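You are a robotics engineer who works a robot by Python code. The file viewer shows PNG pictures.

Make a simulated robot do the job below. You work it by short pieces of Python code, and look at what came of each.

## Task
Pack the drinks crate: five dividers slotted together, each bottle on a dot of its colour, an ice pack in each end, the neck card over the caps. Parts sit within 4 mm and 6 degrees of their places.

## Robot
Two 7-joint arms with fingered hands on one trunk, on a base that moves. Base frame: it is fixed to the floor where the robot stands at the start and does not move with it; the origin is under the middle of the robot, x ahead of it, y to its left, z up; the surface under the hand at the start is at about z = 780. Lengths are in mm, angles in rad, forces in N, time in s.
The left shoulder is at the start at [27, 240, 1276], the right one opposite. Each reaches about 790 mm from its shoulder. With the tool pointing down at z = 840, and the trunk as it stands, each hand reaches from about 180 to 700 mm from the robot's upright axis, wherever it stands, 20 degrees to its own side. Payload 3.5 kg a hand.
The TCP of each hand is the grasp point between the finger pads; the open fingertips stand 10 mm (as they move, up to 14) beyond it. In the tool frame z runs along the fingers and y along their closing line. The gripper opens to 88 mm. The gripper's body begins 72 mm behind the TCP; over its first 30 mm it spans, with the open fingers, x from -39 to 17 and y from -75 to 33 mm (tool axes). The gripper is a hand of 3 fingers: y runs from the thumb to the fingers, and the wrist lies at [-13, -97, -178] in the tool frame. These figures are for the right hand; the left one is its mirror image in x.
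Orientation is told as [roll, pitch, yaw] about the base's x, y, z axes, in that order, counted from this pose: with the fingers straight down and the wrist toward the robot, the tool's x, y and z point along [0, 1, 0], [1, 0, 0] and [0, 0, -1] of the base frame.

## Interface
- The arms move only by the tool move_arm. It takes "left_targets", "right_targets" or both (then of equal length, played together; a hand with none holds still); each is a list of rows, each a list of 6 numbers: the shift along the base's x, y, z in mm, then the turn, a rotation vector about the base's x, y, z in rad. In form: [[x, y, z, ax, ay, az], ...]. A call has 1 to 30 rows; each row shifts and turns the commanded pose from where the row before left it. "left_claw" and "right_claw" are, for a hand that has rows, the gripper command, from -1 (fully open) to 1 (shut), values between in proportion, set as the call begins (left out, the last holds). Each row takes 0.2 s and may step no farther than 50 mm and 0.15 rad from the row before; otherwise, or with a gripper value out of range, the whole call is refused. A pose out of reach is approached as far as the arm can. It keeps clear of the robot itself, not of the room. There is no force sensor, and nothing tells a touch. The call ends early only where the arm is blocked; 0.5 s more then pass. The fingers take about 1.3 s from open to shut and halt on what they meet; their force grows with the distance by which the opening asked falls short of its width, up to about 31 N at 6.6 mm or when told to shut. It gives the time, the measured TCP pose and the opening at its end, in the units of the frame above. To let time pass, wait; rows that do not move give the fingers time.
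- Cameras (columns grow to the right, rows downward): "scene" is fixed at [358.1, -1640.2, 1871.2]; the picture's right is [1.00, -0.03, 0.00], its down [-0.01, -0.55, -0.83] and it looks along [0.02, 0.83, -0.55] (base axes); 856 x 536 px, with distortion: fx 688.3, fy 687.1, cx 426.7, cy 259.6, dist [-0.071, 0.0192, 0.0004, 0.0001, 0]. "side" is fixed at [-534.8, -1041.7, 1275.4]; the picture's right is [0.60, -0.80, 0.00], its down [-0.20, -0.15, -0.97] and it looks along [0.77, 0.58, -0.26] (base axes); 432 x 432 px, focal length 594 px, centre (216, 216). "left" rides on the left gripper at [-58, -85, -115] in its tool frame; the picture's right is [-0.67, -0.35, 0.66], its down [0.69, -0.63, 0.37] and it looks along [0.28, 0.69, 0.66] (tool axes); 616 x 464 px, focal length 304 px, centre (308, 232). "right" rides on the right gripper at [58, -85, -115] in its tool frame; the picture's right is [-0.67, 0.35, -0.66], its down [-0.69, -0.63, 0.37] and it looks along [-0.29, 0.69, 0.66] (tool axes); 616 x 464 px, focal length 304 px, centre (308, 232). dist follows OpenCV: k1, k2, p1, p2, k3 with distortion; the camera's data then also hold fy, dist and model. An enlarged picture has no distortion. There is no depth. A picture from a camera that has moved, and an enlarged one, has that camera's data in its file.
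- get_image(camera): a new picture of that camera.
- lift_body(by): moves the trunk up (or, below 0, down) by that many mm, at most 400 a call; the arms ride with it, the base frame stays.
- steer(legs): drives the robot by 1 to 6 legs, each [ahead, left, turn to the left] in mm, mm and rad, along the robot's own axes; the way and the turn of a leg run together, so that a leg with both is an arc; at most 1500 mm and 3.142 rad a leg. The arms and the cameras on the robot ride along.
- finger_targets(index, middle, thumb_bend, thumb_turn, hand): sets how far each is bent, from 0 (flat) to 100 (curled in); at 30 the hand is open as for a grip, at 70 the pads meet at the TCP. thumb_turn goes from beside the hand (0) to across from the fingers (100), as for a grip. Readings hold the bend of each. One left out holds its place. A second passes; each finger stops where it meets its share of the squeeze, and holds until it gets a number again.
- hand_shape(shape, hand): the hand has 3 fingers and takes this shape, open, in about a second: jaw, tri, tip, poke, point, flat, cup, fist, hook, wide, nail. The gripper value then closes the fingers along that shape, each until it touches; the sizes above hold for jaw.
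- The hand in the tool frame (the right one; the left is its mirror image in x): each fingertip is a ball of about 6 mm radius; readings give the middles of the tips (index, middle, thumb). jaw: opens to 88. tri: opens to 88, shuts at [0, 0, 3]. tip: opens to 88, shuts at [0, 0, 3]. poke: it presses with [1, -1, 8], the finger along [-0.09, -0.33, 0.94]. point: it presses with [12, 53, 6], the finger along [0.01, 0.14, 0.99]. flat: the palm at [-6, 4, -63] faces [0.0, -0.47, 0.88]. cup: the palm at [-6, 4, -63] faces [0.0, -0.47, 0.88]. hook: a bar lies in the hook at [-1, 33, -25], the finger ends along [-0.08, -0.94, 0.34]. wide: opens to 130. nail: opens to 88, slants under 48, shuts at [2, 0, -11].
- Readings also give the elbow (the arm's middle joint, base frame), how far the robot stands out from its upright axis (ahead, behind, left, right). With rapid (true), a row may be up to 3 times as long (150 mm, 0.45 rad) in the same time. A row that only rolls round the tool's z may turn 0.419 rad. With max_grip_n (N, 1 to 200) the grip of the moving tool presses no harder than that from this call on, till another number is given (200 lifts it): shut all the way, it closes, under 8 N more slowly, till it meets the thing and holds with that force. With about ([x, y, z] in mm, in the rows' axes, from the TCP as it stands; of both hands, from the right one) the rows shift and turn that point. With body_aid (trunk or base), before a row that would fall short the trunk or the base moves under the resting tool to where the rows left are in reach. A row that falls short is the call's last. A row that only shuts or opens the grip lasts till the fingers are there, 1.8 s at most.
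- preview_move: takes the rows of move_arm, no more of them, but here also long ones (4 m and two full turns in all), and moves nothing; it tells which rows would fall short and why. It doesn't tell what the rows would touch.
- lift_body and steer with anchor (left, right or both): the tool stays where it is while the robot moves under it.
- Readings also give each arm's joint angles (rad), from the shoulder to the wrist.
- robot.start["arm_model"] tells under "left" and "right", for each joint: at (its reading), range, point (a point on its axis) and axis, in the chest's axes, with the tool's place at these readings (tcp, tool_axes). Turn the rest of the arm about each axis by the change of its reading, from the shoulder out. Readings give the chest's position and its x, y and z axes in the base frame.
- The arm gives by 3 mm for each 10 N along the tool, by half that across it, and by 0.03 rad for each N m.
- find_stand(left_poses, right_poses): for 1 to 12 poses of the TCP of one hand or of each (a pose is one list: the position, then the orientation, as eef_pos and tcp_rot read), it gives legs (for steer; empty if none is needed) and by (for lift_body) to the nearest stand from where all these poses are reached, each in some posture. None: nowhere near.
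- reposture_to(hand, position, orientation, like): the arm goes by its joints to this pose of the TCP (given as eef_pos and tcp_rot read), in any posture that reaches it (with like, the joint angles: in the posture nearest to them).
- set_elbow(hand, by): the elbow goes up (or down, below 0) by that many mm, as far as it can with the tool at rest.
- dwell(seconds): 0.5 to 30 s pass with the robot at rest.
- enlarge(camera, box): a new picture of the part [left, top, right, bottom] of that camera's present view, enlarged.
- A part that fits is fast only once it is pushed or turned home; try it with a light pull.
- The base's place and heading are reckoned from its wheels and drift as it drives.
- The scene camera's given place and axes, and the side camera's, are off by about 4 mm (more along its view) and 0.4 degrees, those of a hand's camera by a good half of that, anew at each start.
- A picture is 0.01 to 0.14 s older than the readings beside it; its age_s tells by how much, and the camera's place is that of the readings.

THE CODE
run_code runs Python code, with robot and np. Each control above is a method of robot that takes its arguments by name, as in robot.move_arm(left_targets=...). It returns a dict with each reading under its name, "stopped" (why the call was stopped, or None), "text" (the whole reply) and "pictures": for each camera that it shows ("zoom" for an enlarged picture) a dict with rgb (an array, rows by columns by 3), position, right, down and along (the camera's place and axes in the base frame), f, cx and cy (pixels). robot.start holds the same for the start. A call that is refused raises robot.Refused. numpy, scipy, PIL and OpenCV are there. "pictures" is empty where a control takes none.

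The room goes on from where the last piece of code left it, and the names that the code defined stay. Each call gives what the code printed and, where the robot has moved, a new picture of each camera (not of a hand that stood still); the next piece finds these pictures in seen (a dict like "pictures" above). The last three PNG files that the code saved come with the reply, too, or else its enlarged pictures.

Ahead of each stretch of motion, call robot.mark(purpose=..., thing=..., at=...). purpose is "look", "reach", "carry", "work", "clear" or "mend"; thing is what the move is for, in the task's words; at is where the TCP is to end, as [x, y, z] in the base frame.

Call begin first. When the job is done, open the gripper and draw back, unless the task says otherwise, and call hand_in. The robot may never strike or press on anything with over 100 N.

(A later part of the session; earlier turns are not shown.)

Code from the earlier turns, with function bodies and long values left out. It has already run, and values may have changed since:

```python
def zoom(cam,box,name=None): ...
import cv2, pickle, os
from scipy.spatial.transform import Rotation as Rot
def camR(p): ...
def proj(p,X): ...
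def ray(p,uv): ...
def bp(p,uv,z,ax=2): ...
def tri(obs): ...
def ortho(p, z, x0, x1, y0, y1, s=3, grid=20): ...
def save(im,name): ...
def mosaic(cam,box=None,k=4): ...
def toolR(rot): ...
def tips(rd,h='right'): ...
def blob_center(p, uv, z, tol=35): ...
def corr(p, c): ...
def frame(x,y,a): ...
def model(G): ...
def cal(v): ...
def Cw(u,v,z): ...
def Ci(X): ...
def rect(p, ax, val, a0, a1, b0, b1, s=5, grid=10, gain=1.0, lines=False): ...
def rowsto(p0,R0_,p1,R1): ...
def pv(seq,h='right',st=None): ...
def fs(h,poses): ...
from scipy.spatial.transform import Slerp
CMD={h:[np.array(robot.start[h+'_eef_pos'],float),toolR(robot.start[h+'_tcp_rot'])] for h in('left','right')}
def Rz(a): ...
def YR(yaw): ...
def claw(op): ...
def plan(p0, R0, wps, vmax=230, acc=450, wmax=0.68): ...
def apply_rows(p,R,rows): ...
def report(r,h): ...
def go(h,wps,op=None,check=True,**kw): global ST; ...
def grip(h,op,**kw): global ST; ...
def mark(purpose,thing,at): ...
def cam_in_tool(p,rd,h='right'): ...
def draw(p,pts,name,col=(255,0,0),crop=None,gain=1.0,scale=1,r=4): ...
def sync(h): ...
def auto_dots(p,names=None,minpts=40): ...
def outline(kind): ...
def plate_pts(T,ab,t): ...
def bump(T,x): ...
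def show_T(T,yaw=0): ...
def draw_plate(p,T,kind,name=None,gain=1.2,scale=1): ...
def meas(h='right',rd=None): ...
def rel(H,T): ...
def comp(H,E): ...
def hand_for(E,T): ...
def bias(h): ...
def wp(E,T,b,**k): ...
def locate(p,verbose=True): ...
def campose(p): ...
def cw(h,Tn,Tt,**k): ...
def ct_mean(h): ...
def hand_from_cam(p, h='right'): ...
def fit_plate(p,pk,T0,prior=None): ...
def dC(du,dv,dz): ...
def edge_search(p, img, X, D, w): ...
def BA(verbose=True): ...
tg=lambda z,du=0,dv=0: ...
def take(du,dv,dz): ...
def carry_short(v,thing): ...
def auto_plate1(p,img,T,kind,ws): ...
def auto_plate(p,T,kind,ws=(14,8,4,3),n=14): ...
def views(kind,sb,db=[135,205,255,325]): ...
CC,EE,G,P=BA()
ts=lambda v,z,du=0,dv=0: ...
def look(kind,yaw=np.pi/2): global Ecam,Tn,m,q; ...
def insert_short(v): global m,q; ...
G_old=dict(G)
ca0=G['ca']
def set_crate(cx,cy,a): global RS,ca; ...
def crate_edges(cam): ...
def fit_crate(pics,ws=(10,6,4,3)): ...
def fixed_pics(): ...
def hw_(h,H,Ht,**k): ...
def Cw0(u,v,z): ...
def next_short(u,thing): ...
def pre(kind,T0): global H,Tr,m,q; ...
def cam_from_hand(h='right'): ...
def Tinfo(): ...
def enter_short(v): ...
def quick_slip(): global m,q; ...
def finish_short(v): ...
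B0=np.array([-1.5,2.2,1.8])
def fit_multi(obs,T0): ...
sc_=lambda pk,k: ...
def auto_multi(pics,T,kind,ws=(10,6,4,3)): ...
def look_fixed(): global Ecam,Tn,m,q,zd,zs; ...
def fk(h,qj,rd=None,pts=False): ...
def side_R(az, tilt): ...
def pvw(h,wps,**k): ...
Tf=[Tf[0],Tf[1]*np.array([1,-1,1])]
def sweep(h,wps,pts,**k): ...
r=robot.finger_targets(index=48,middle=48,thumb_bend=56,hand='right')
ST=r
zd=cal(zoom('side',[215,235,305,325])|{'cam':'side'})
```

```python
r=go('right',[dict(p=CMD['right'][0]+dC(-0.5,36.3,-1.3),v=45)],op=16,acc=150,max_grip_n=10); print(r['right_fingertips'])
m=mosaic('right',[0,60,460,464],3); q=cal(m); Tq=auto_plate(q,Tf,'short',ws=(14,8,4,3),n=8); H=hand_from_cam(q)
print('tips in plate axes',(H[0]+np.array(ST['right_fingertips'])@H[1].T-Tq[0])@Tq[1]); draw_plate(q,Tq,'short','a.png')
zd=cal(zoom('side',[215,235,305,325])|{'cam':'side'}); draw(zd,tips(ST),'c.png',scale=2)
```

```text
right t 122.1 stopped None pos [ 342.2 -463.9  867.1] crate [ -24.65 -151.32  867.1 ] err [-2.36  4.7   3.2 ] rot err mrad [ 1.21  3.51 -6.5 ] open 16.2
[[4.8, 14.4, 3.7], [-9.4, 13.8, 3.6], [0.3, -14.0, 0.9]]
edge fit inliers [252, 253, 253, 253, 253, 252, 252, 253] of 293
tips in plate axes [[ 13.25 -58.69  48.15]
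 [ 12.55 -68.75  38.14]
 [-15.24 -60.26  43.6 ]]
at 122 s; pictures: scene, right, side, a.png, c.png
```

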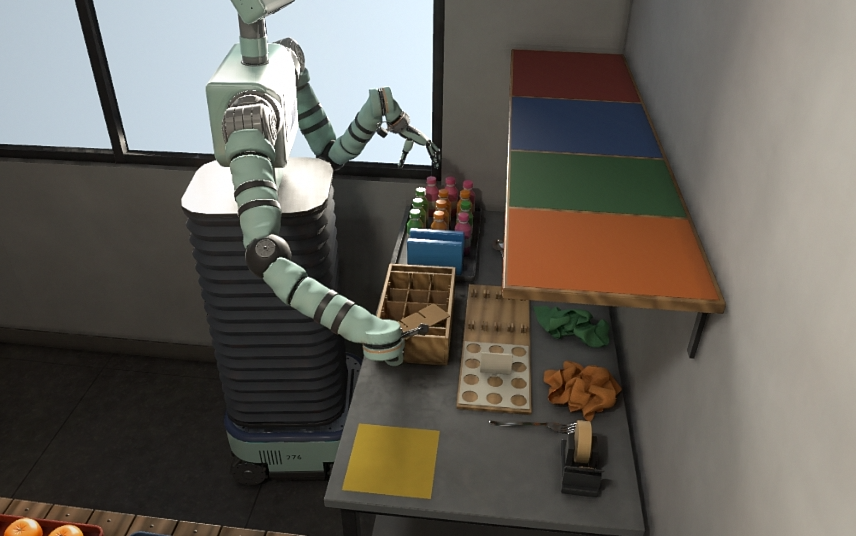

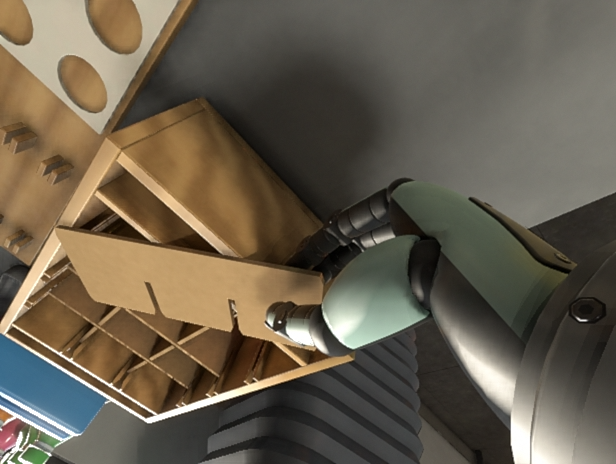

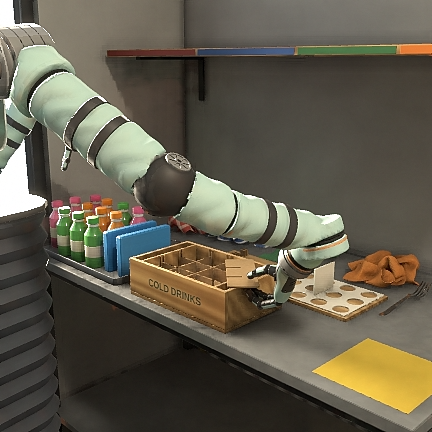

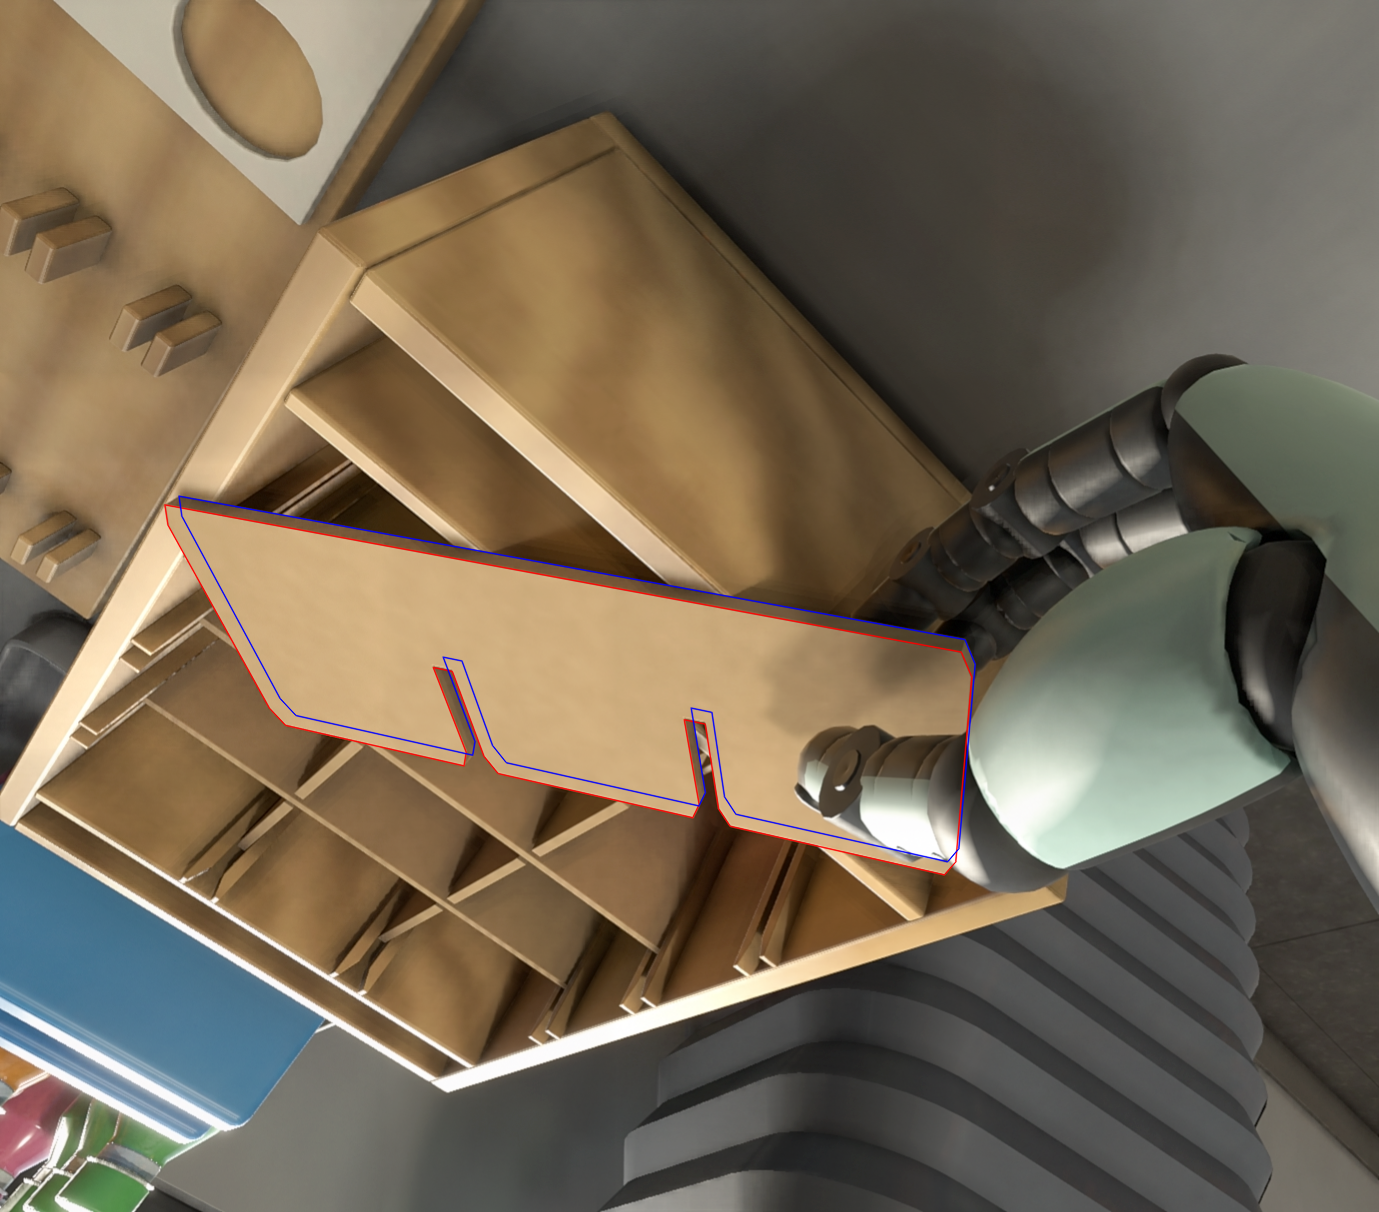

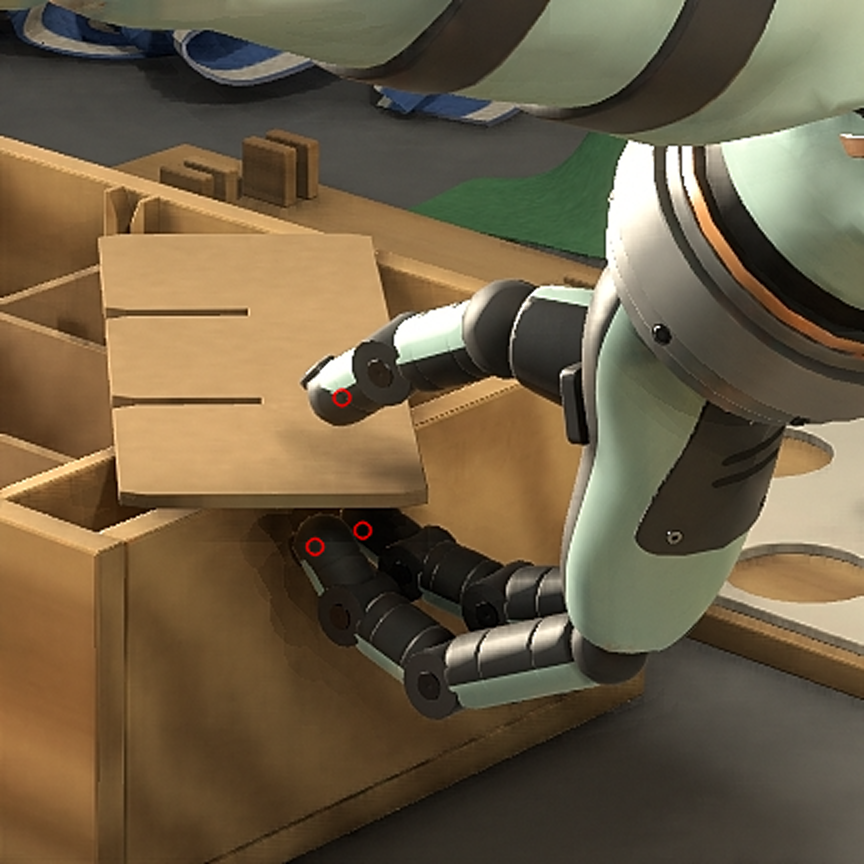

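```python
r=grip('right',0,max_grip_n=10); print(r['right_bend'])
m=mosaic('right',[0,60,460,464],3); q=cal(m); Tq=auto_plate(q,Tq,'short',ws=(14,8,4,3),n=8); H=hand_from_cam(q); Ecam=rel(campose(q),Tq); E=rel(H,Tq); print(E)
print('tips in plate axes',(H[0]+np.array(ST['right_fingertips'])@H[1].T-Tq[0])@Tq[1]); draw_plate(q,Tq,'short','a.png')
```

```text
right t 123.4 stopped None pos [ 342.2 -463.8  867.2] crate [ -24.66 -151.22  867.2 ] err [-2.36  4.8   3.3 ] rot err mrad [ 1.21  3.51 -6.5 ] open 0.0
  tips [[5.5, 1.7, 3.5], [-9.1, 4.7, 1.9], [0.4, -9.1, 3.8]]
[70.0, 71.0, 69.0, 100.0]
edge fit inliers [112, 121, 108, 43, 138, 146, 168, 171] of 293
[array([ 12.59, -13.77,  71.54]), array([[ 0.07,  0.69,  0.72],
       [ 0.99, -0.12,  0.03],
       [ 0.11,  0.71, -0.69]])]
tips in plate axes [[  7.63 -55.25  42.54]
 [  9.46 -66.85  33.22]
 [ -3.39 -57.23  38.38]]
at 123 s; pictures: scene, right, side, a.png
```

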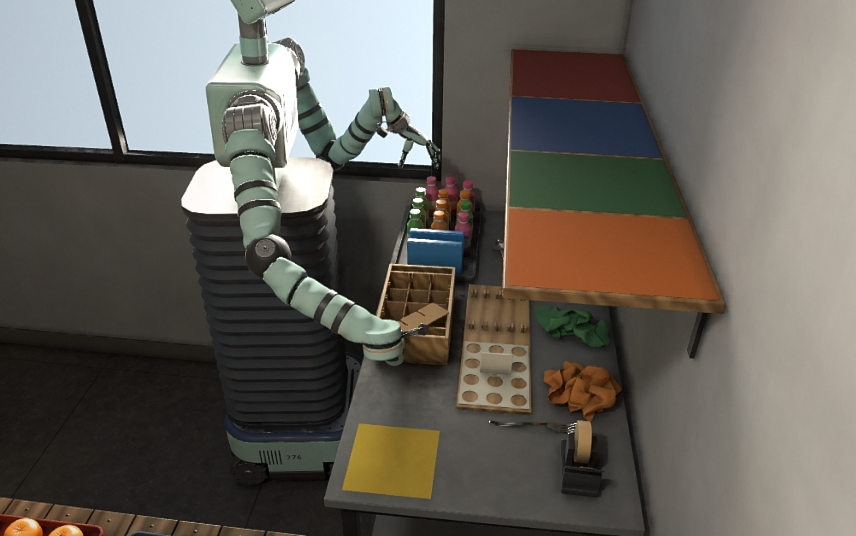

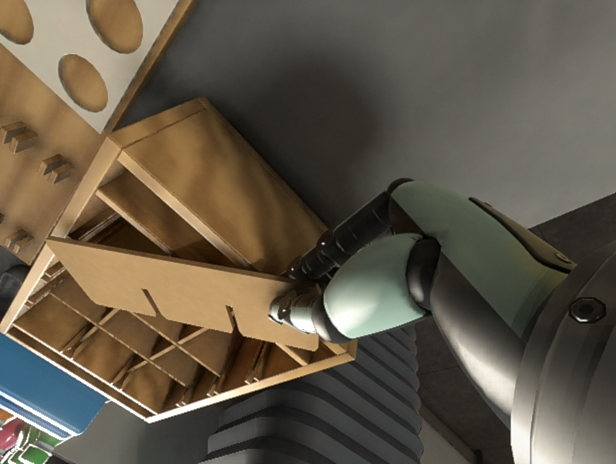

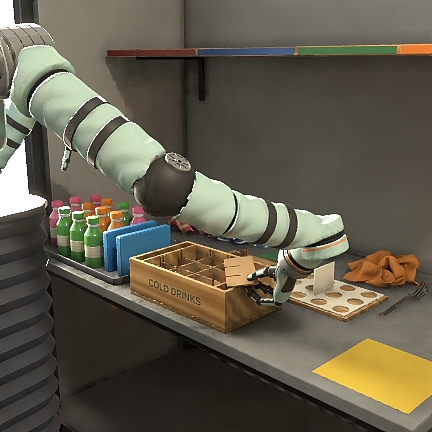

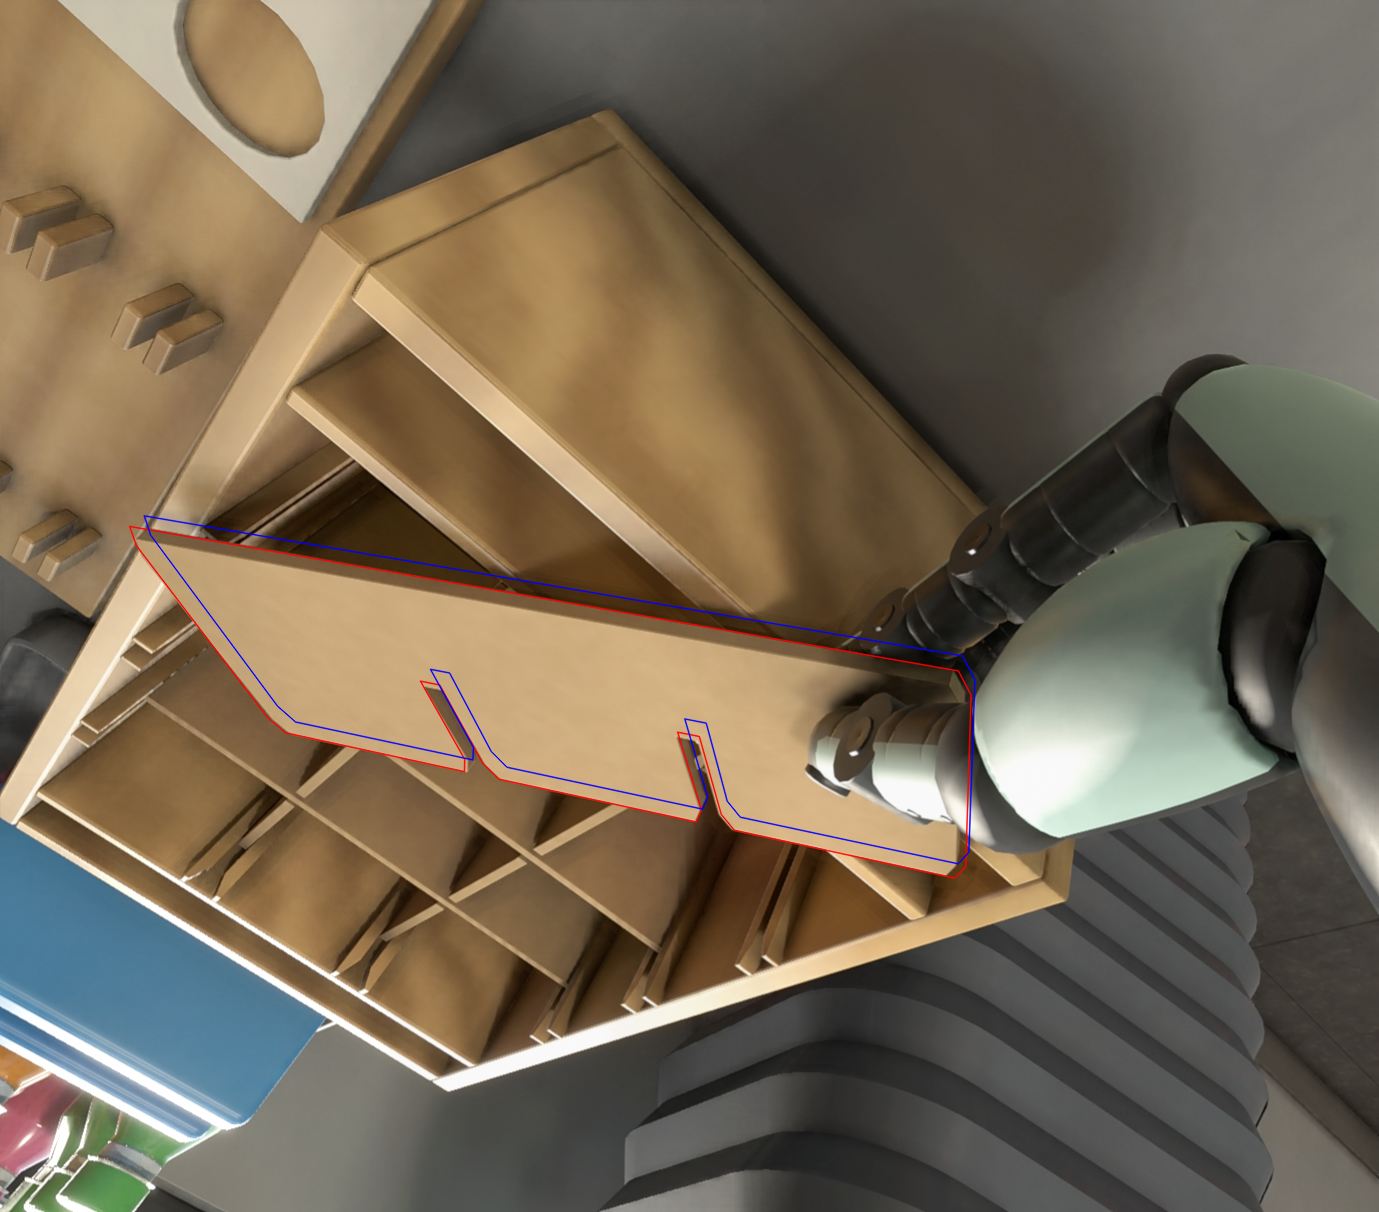

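```python
Tq=fit_plate(q,[((75.5,60),(144,541)),((75.5,0),(287,732)),((-75.5,0),(950,875)),((-75.5,60),(948,685)),((30.6,0),(463,770)),((-22.4,0),(697,820)),((28.6,30),(423,686)),((-24.4,30),(677,738))],Tq)
Tq=auto_plate(q,Tq,'short',ws=(6,4,3),n=5); Ecam=rel(campose(q),Tq); E=rel(H,Tq); print(E); print('tips in plate axes',(H[0]+np.array(ST['right_fingertips'])@H[1].T-Tq[0])@Tq[1])
tr_=lambda z,du=0:[Cw0(164.5+du,63,z),Rz(ca0)]
Hf=hand_for(E,tr_(816)); print(Ci(Hf[0]),np.degrees(Rot.from_matrix(Hf[1]@CMD['right'][1].T).magnitude()))
p0=CMD['right'][0]
wps=[dict(p=p0+[0,0,45],v=80,r=20),dict(p=Cw(70,-70,945),R=Slerp([0,1],Rot.from_matrix([CMD['right'][1],Hf[1]]))(0.75).as_matrix(),r=40),wp(E,tr_(885),B0,r=25),wp(E,tr_(816),B0,v=80)]
cs=[list(E[0]+E[1]@[0,a,b]) for a,b in((77,0),(-77,0),(77,60))]
sweep('right',wps,[[0,0,0],[58,-85,-115],[-13,-97,-178]]+cs,wmax=0.65)
pvw('right',wps+[wp(E,tr_(788),B0)])
Hf=hand_for(E,tr_(788.3)); print(Ci(Hf[0]+np.array([[0,0,0],[58,-85,-115],[-13,-97,-178],[0,-35,-50],[-39,-75,-72],[-39,33,-72],[-24,45,-25]])@Hf[1].T))
```

```text
res px [-8. -3.  3.  1. -5. -0.  1.  0.  4.  1. -2.  0.  1.  1. -0. -1.]
edge fit inliers [259, 259, 259, 101, 257] of 293
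[array([ 11.14, -11.74,  76.83]), array([[ 0.09,  0.7 ,  0.71],
       [ 0.99, -0.13,  0.  ],
       [ 0.09,  0.7 , -0.71]])]
tips in plate axes [[  5.89 -57.17  47.82]
 [  7.4  -68.91  38.62]
 [ -5.25 -59.12  43.96]]
[170.49  -4.9  862.39] 91.82122008090926
20 rows
0 [[-22, -156, 873], [36, -254, 977], [-35, -314, 1000], [43, -23, 872], [-65, -133, 871], [86, -65, 879]]
2 [[-18, -152, 905], [37, -248, 1013], [-33, -309, 1034], [45, -18, 905], [-61, -130, 901], [87, -59, 914]]
4 [[-1, -136, 917], [40, -219, 1041], [-29, -284, 1054], [50, 2, 916], [-44, -119, 903], [93, -34, 937]]
6 [[18, -119, 924], [38, -186, 1062], [-26, -257, 1067], [56, 24, 920], [-22, -107, 900], [97, -6, 953]]
8 [[37, -101, 932], [33, -155, 1076], [-24, -232, 1075], [63, 44, 922], [2, -95, 899], [98, 22, 965]]
10 [[57, -83, 939], [28, -125, 1084], [-21, -207, 1078], [73, 63, 920], [30, -83, 899], [100, 48, 971]]
12 [[89, -59, 941], [33, -93, 1081], [-7, -180, 1074], [96, 86, 912], [71, -65, 897], [112, 78, 969]]
14 [[149, -21, 933], [67, -50, 1061], [38, -141, 1054], [149, 120, 891], [141, -33, 887], [154, 118, 951]]
16 [[172, -7, 901], [82, -34, 1023], [56, -126, 1017], [171, 133, 854], [169, -21, 854], [171, 133, 914]]
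18 [[172, -7, 870], [82, -34, 992], [56, -126, 986], [171, 133, 824], [169, -21, 824], [171, 133, 884]]
every row is in reach
[[ 170.49   -4.9   834.69]
 [  80.07  -32.38  956.69]
 [  54.27 -124.33  950.84]
 [ 130.54  -34.75  869.88]
 [  84.67  -71.51  857.66]
 [ 191.49  -87.42  858.  ]
 [ 209.89  -45.8   835.48]]
at 123 s; pictures: scene, side
```

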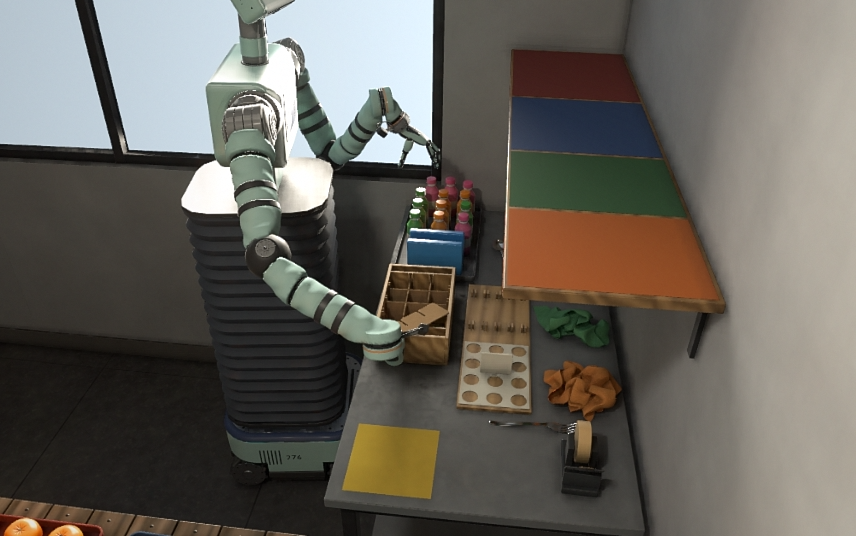

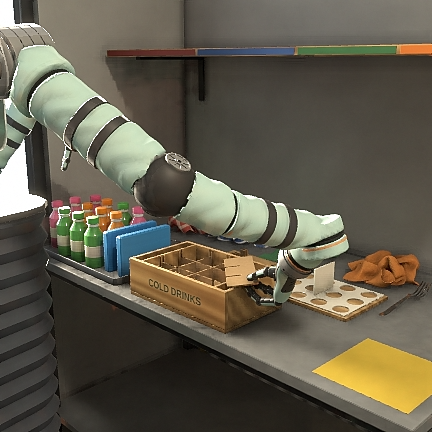

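```python
tr_=lambda z,du=0:[Cw0(196.4+du,63,z),Rz(ca0)]
Hf=hand_for(E,tr_(816))
wps=[dict(p=p0+[0,0,45],v=80,r=20),dict(p=Cw(85,-70,948),R=Slerp([0,1],Rot.from_matrix([CMD['right'][1],Hf[1]]))(0.75).as_matrix(),r=40),wp(E,tr_(885),B0,r=25),wp(E,tr_(818),B0,v=80)]
pvw('right',wps+[wp(E,tr_(788),B0)])
mark('mend','third short divider',hand_for(E,tr_(788.3))[0])
r=go('right',wps,wmax=0.65); print(r['right_fingertips'],r['right_bend'],r['right_joint angles'])
m=mosaic('right',[0,60,460,464],3); q=cal(m); Tn=auto_plate(q,comp(campose(q),Ecam),'short',n=20); Ecam=rel(campose(q),Tn)
def show0(T): print('old axes: bottom',Rz(-ca0)@(T[0]-[G_old['cx'],G_old['cy'],0]),'deg',np.degrees(Rot.from_matrix(Rz(-ca0)@T[1]).as_rotvec()))
show0(Tn); views('short',[440,260,583,350],[205,205,315,315])
```

```text
every row is in reach
right t 127.7 stopped None pos [ 585.3 -345.1  864.9] crate [202.48  -4.27 864.9 ] err [-1.26  3.36  2.31] rot err mrad [ 5.82 -1.48 -1.13] open 0.0
[[5.9, 2.3, 2.8], [-9.1, 4.7, 1.9], [0.0, -8.0, 1.7]] [70.0, 71.0, 69.0, 100.0] [0.492, 0.468, 0.14, 0.864, 1.525, -0.955, 0.105]
edge fit inliers [69, 91, 47, 150, 89, 51, 92, 80, 43, 42, 250, 252, 173, 250, 147, 158, 246, 243, 242, 242] of 293
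old axes: bottom [205.53  61.11 815.86] deg [-3.38 -7.74 -0.79]
at 128 s; pictures: scene, right, side, a.png, b.png, c.png
```

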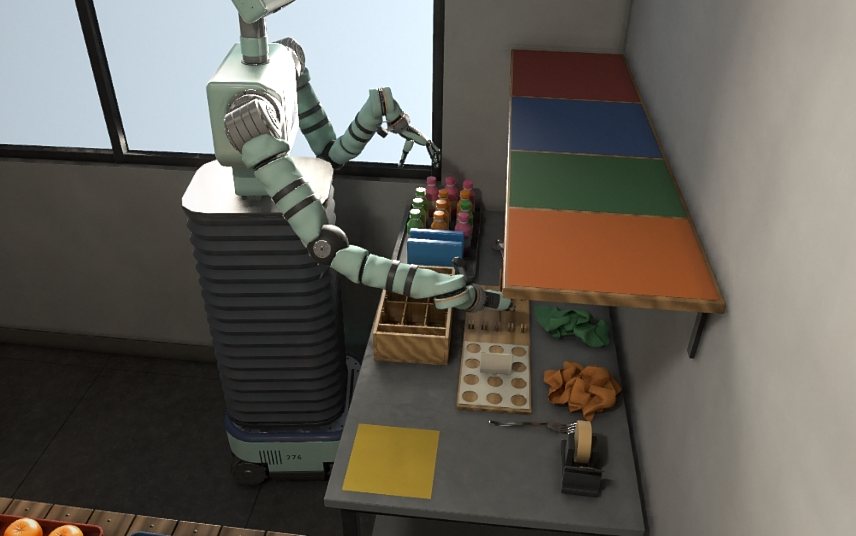

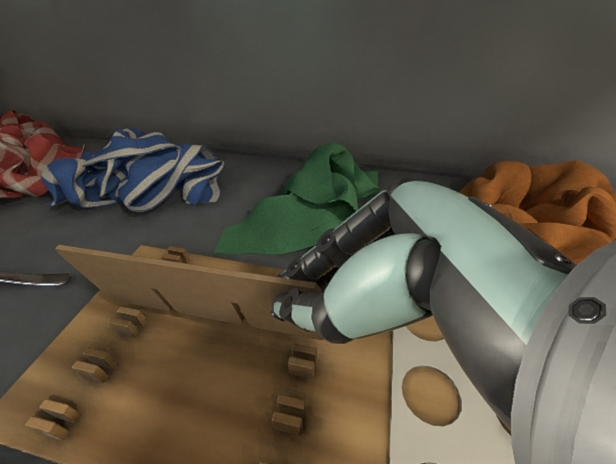

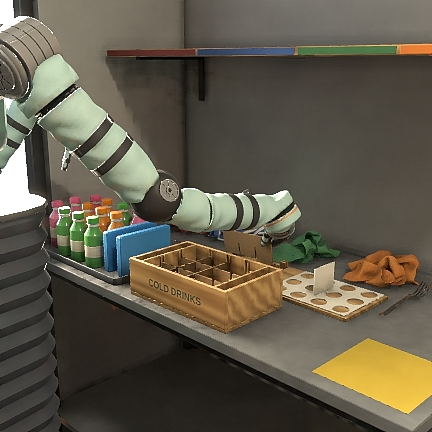

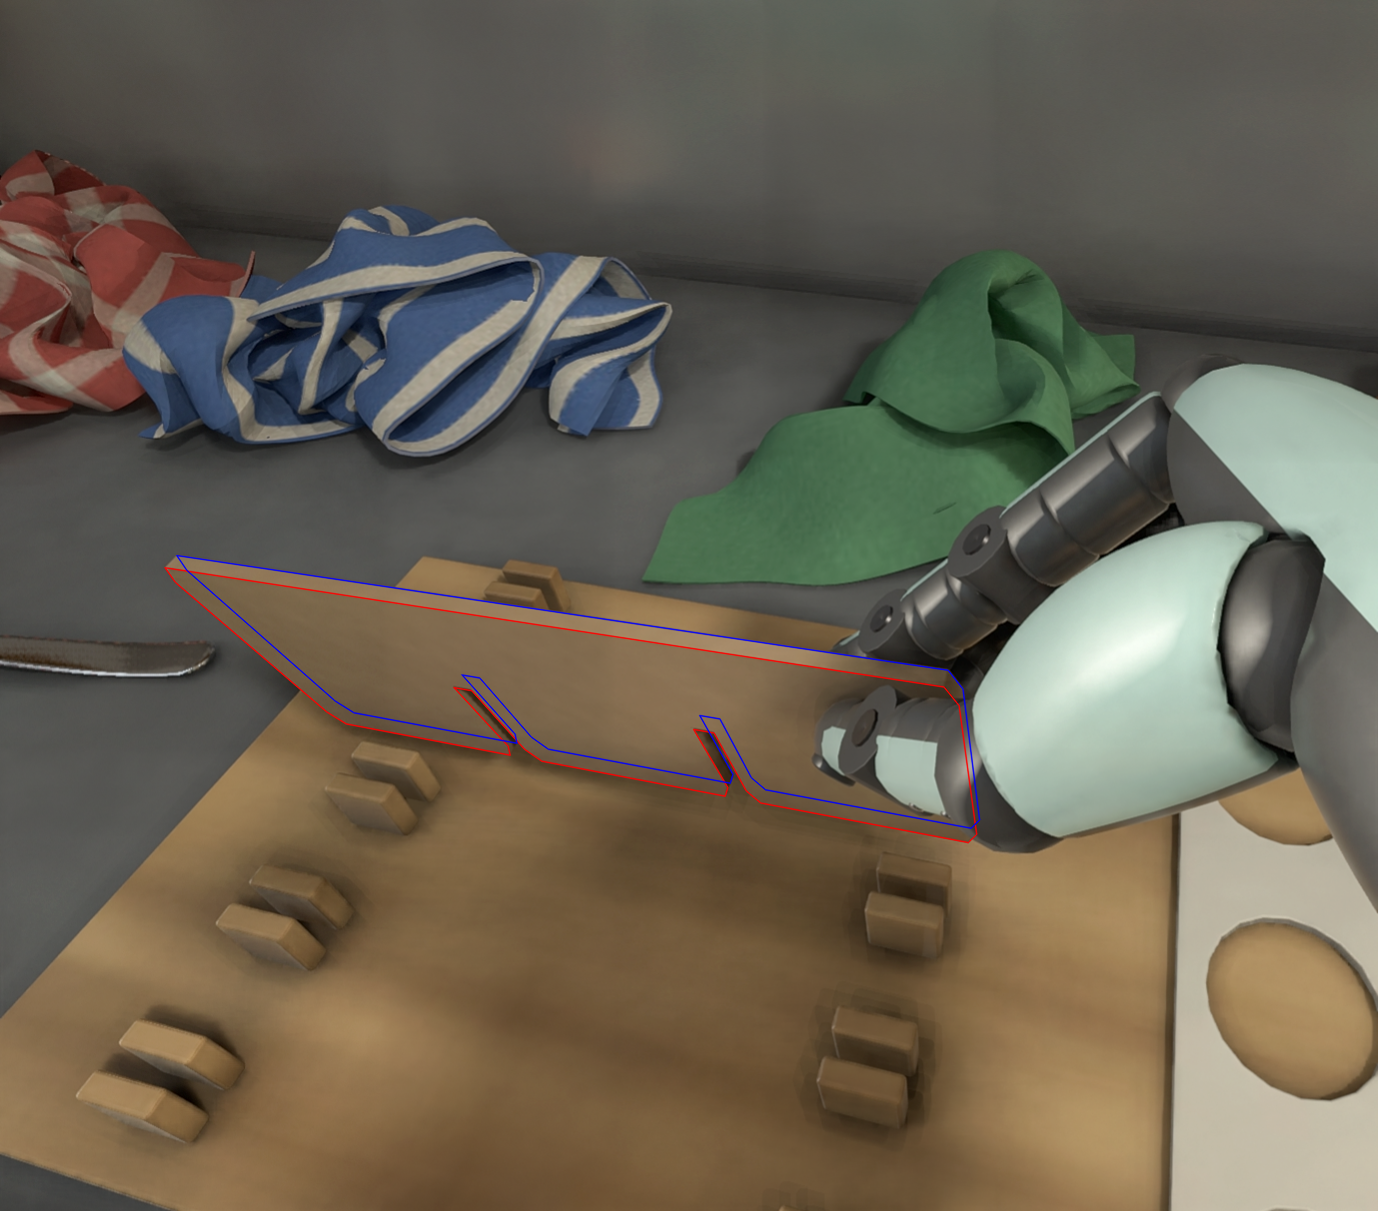

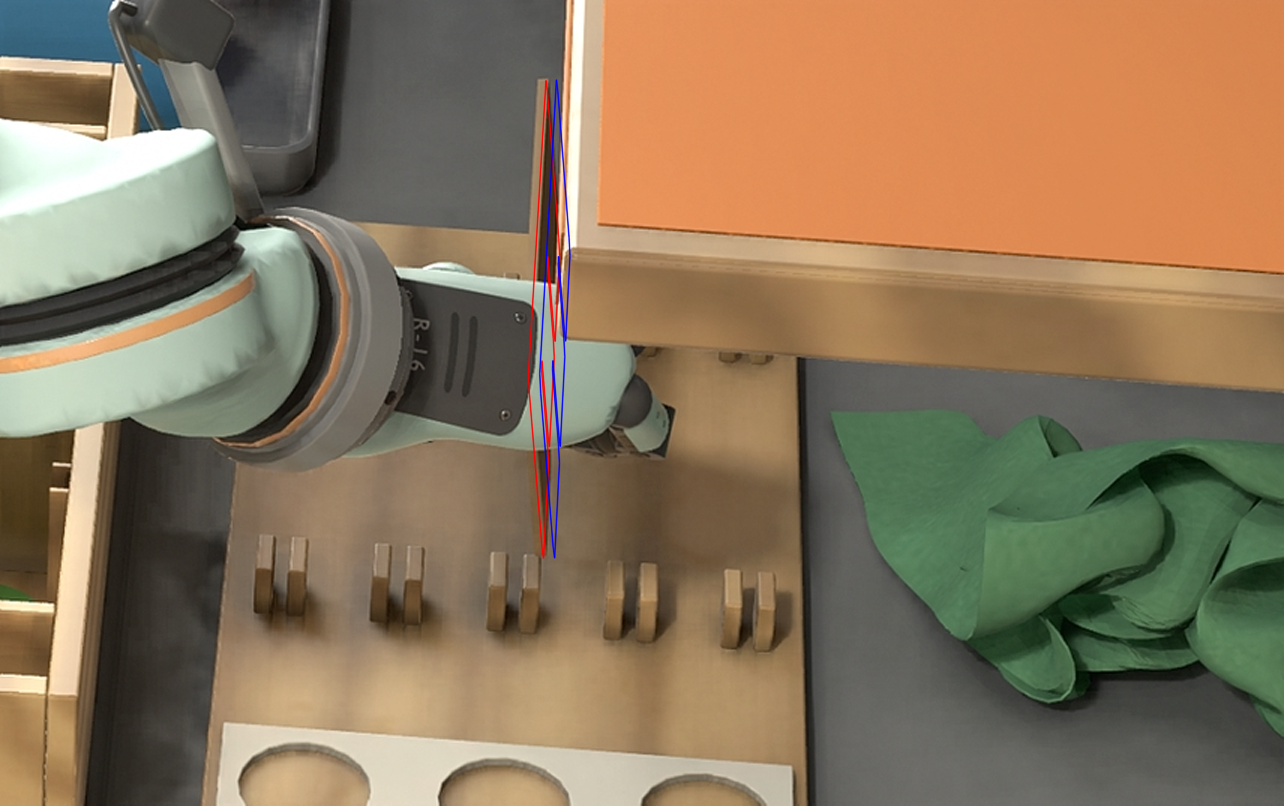

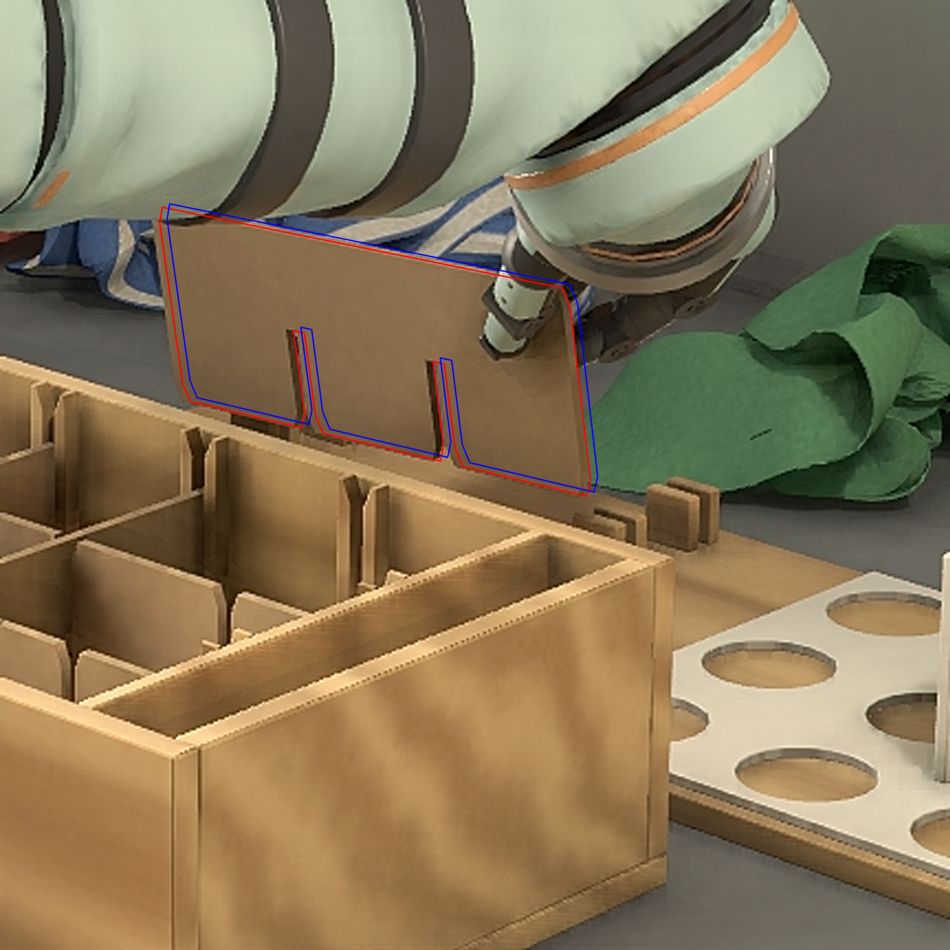

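```python
import time
p=robot.get_image(camera='scene')['pictures']['scene']; save(p['rgb'],'a.png')
p=robot.get_image(camera='right')['pictures']['right']; save(p['rgb'],'b.png')
p=robot.get_image(camera='side')['pictures']['side']; save(p['rgb'],'c.png')
```

```text
at 128 s; pictures: a.png, b.png, c.png
```

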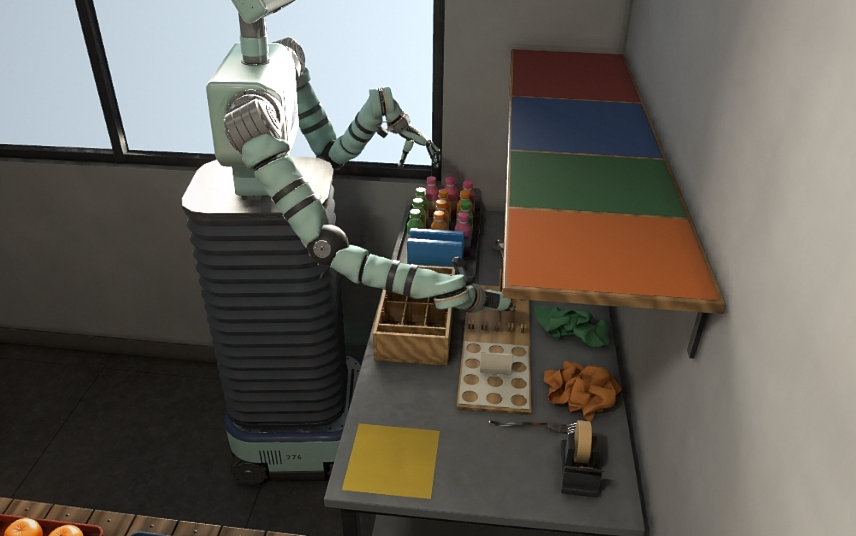

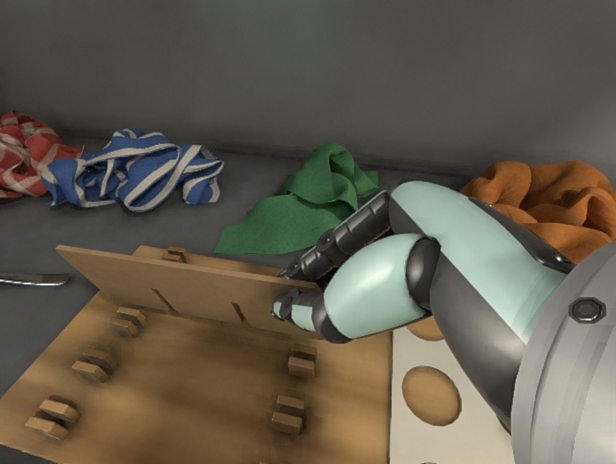

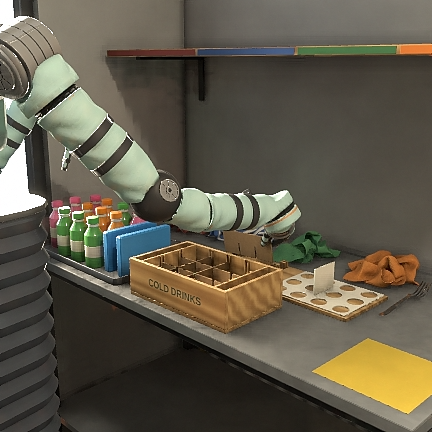

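```python
m=mosaic('right',[0,220,400,464],4); q=cal(m)
print(q['rgb'].shape,q['f'])
im=draw_plate(q,Tn,'short',None,gain=1.3)
for u in (196.4-54,196.4-27,196.4,196.4+27,196.4+54):
    for v in (-2,128):
        for uv in proj(q,np.array([Cw0(u,v,802)])):
            cv2.circle(im,(int(uv[0]),int(uv[1])),3,(0,255,0),-1)
save(im,'a.png')
show0(Tn)
print([k for k in P.keys()])
```

```text
(976, 1600, 3) 1215.1
old axes: bottom [205.53  61.11 815.86] deg [-3.38 -7.74 -0.79]
['d00', 'h00', 'd01', 'h01', 'd02', 'h02', 'd10', 'h10', 'd11', 'h11', 'd12', 'h12', 'd20', 'h20', 'd21', 'h21', 'd22', 'h22', 'd30', 'h30', 'd31', 'h31', 'd32', 'h32', 'cFL', 'bFL', 'kFL', 'cFR', 'bFR', 'kFR', 'cBL', 'bBL', 'kBL', 'cBR', 'bBR', 'kBR', 'Ri', 'Rm', 'Rt', 'Li', 'Lt', 'Ri1', 'Rm1', 'Rt1', 'b00', 'b01', 'b02', 'b10', 'b11', 'b12', 'b20', 'b21', 'b22', 'b30', 'b31', 'b32', 'v1L', 'v2L', 'v3L', 'v4L', 'v5L']
at 128 s; pictures: a.png
```

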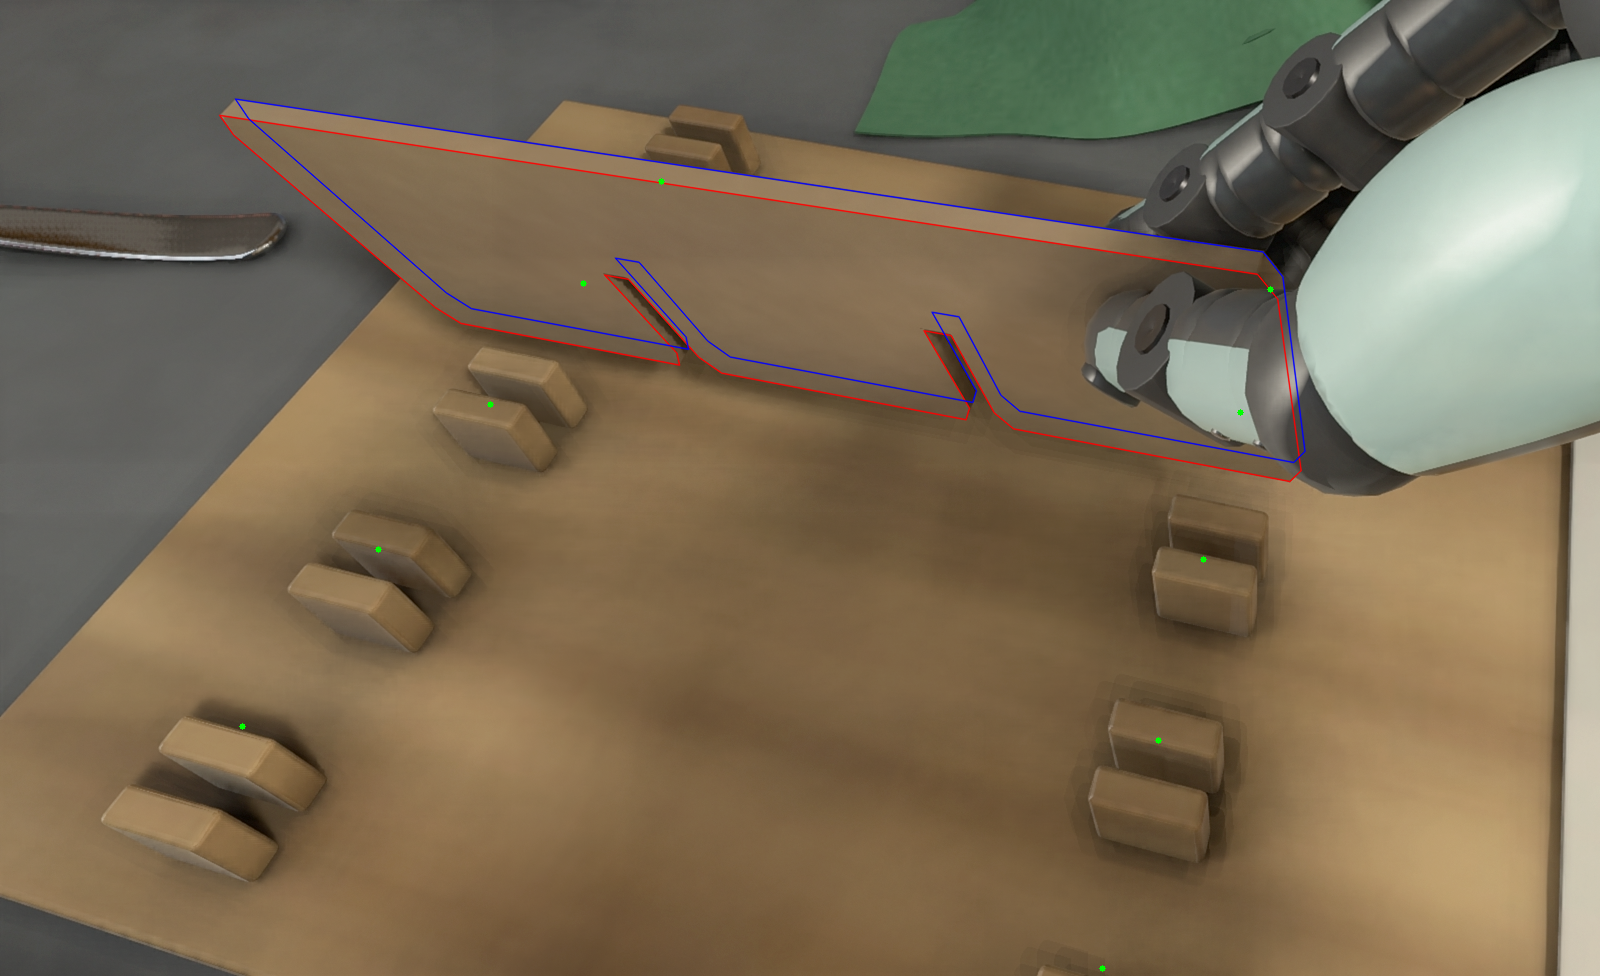

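```python
Ci0=lambda X:(np.asarray(X)-[G_old['cx'],G_old['cy'],0])@Rz(-ca0).T
im=(255*((q['rgb']/255.)**(1/1.5))).astype(np.uint8)
a=cv2.resize(im[320:500,410:610],None,fx=4,fy=4,interpolation=cv2.INTER_CUBIC); b=cv2.resize(im[470:650,1110:1310],None,fx=4,fy=4,interpolation=cv2.INTER_CUBIC)
save(np.hstack([a,b]),'a.png')
for pts in ([(483,348),(558,361),(543,384),(468,371)],[(450,391),(528,405),(512,428),(433,414)],[(1176,495),(1268,512),(1266,536),(1169,519)],[(1159,547),(1257,565),(1254,591),(1153,573)]):
    print(np.round([Ci0(bp(q,x,802)) for x in pts],1).tolist())
print(Ci0(q['position']))
```

```text
[[206.4, 137.1, 802.0], [206.9, 121.8, 802.0], [202.0, 121.4, 802.0], [201.5, 136.5, 802.0]]
[[197.2, 136.8, 802.0], [197.7, 121.3, 802.0], [193.1, 121.1, 802.0], [192.5, 136.6, 802.0]]
[[206.0, 5.1, 802.0], [206.4, -10.4, 802.0], [202.3, -10.9, 802.0], [201.7, 5.1, 802.0]]
[[196.9, 5.5, 802.0], [197.4, -10.4, 802.0], [193.2, -10.8, 802.0], [192.6, 5.3, 802.0]]
[109.92 -27.9  990.88]
at 128 s; pictures: a.png
```

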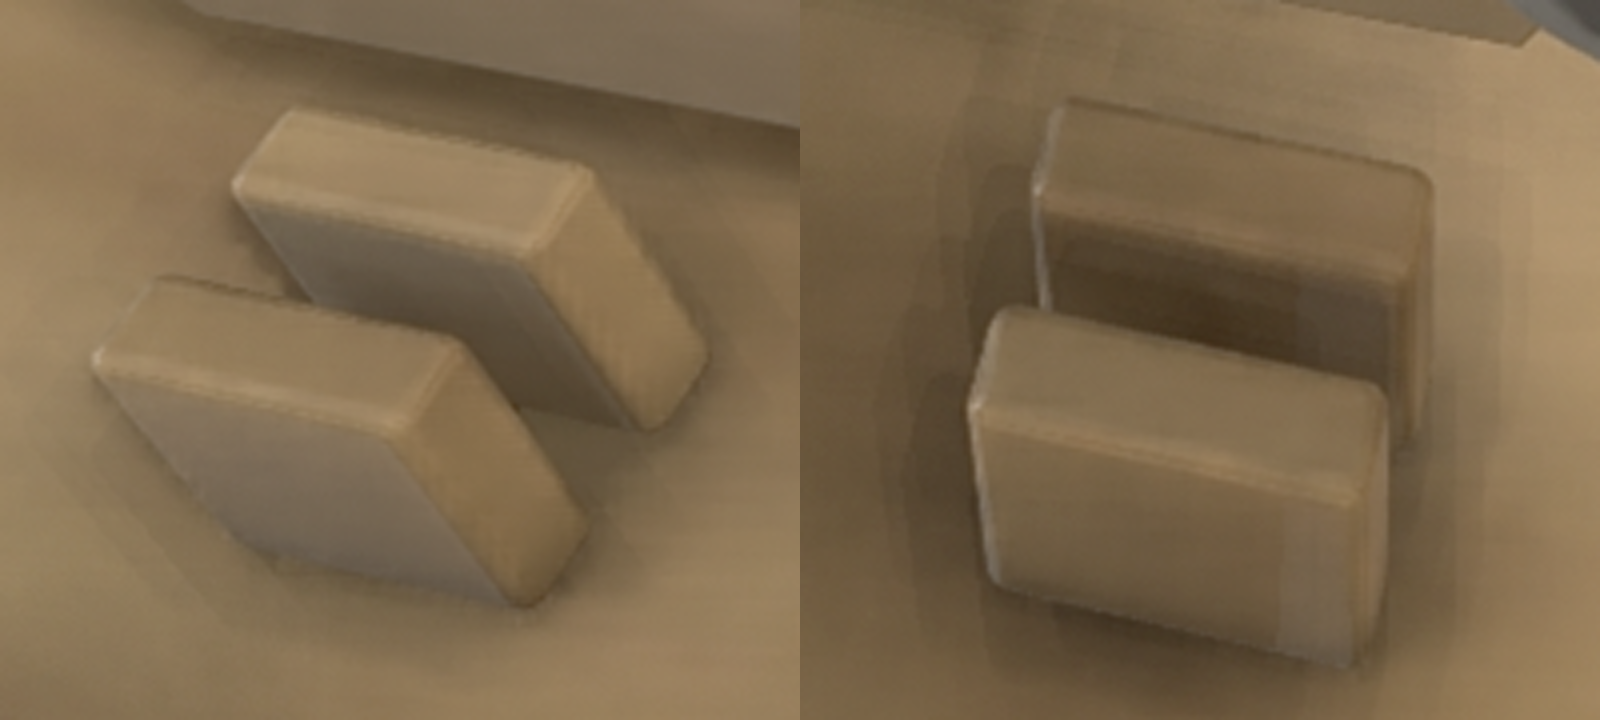

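```python
mark('mend','third short divider',Cw0(196.4,3,833))
go('right',[cw('right',Tn,tr_(807,3.0),v=30)],acc=150,wmax=0.3)
def rack_look():
    global m,q,Tn,Ecam
    m=mosaic('right',[0,220,400,464],4); q=cal(m); Tn=auto_plate(q,comp(campose(q),Ecam),'short'); Ecam=rel(campose(q),Tn); show0(Tn)
    im=draw_plate(q,Tn,'short',None,gain=1.4)
    for v in (-2.5,128.5):
        for uu in ((192.6,197.3),(201.7,206.4)):
            X=np.array([Cw0(uu[0],v-8,802.5),Cw0(uu[1],v-8,802.5),Cw0(uu[1],v+8,802.5),Cw0(uu[0],v+8,802.5)])
            cv2.polylines(im,[np.round(proj(q,X)*16).astype(np.int32)],True,(0,255,0),1,cv2.LINE_AA,4)
    save(im,'a.png')
rack_look()
```

```text
right t 131.9 stopped None pos [ 587.3 -346.2  851.9] crate [204.6   -5.12 851.9 ] err [0.02 3.13 1.93] rot err mrad [ 3.25  5.08 -8.  ] open 0.0
edge fit inliers [65, 68, 49, 161, 66, 108, 66, 259, 200, 163, 258, 258, 165, 256] of 293
old axes: bottom [199.82  63.08 805.99] deg [-0.39  5.82 -4.67]
at 132 s; pictures: scene, right, side, a.png
```

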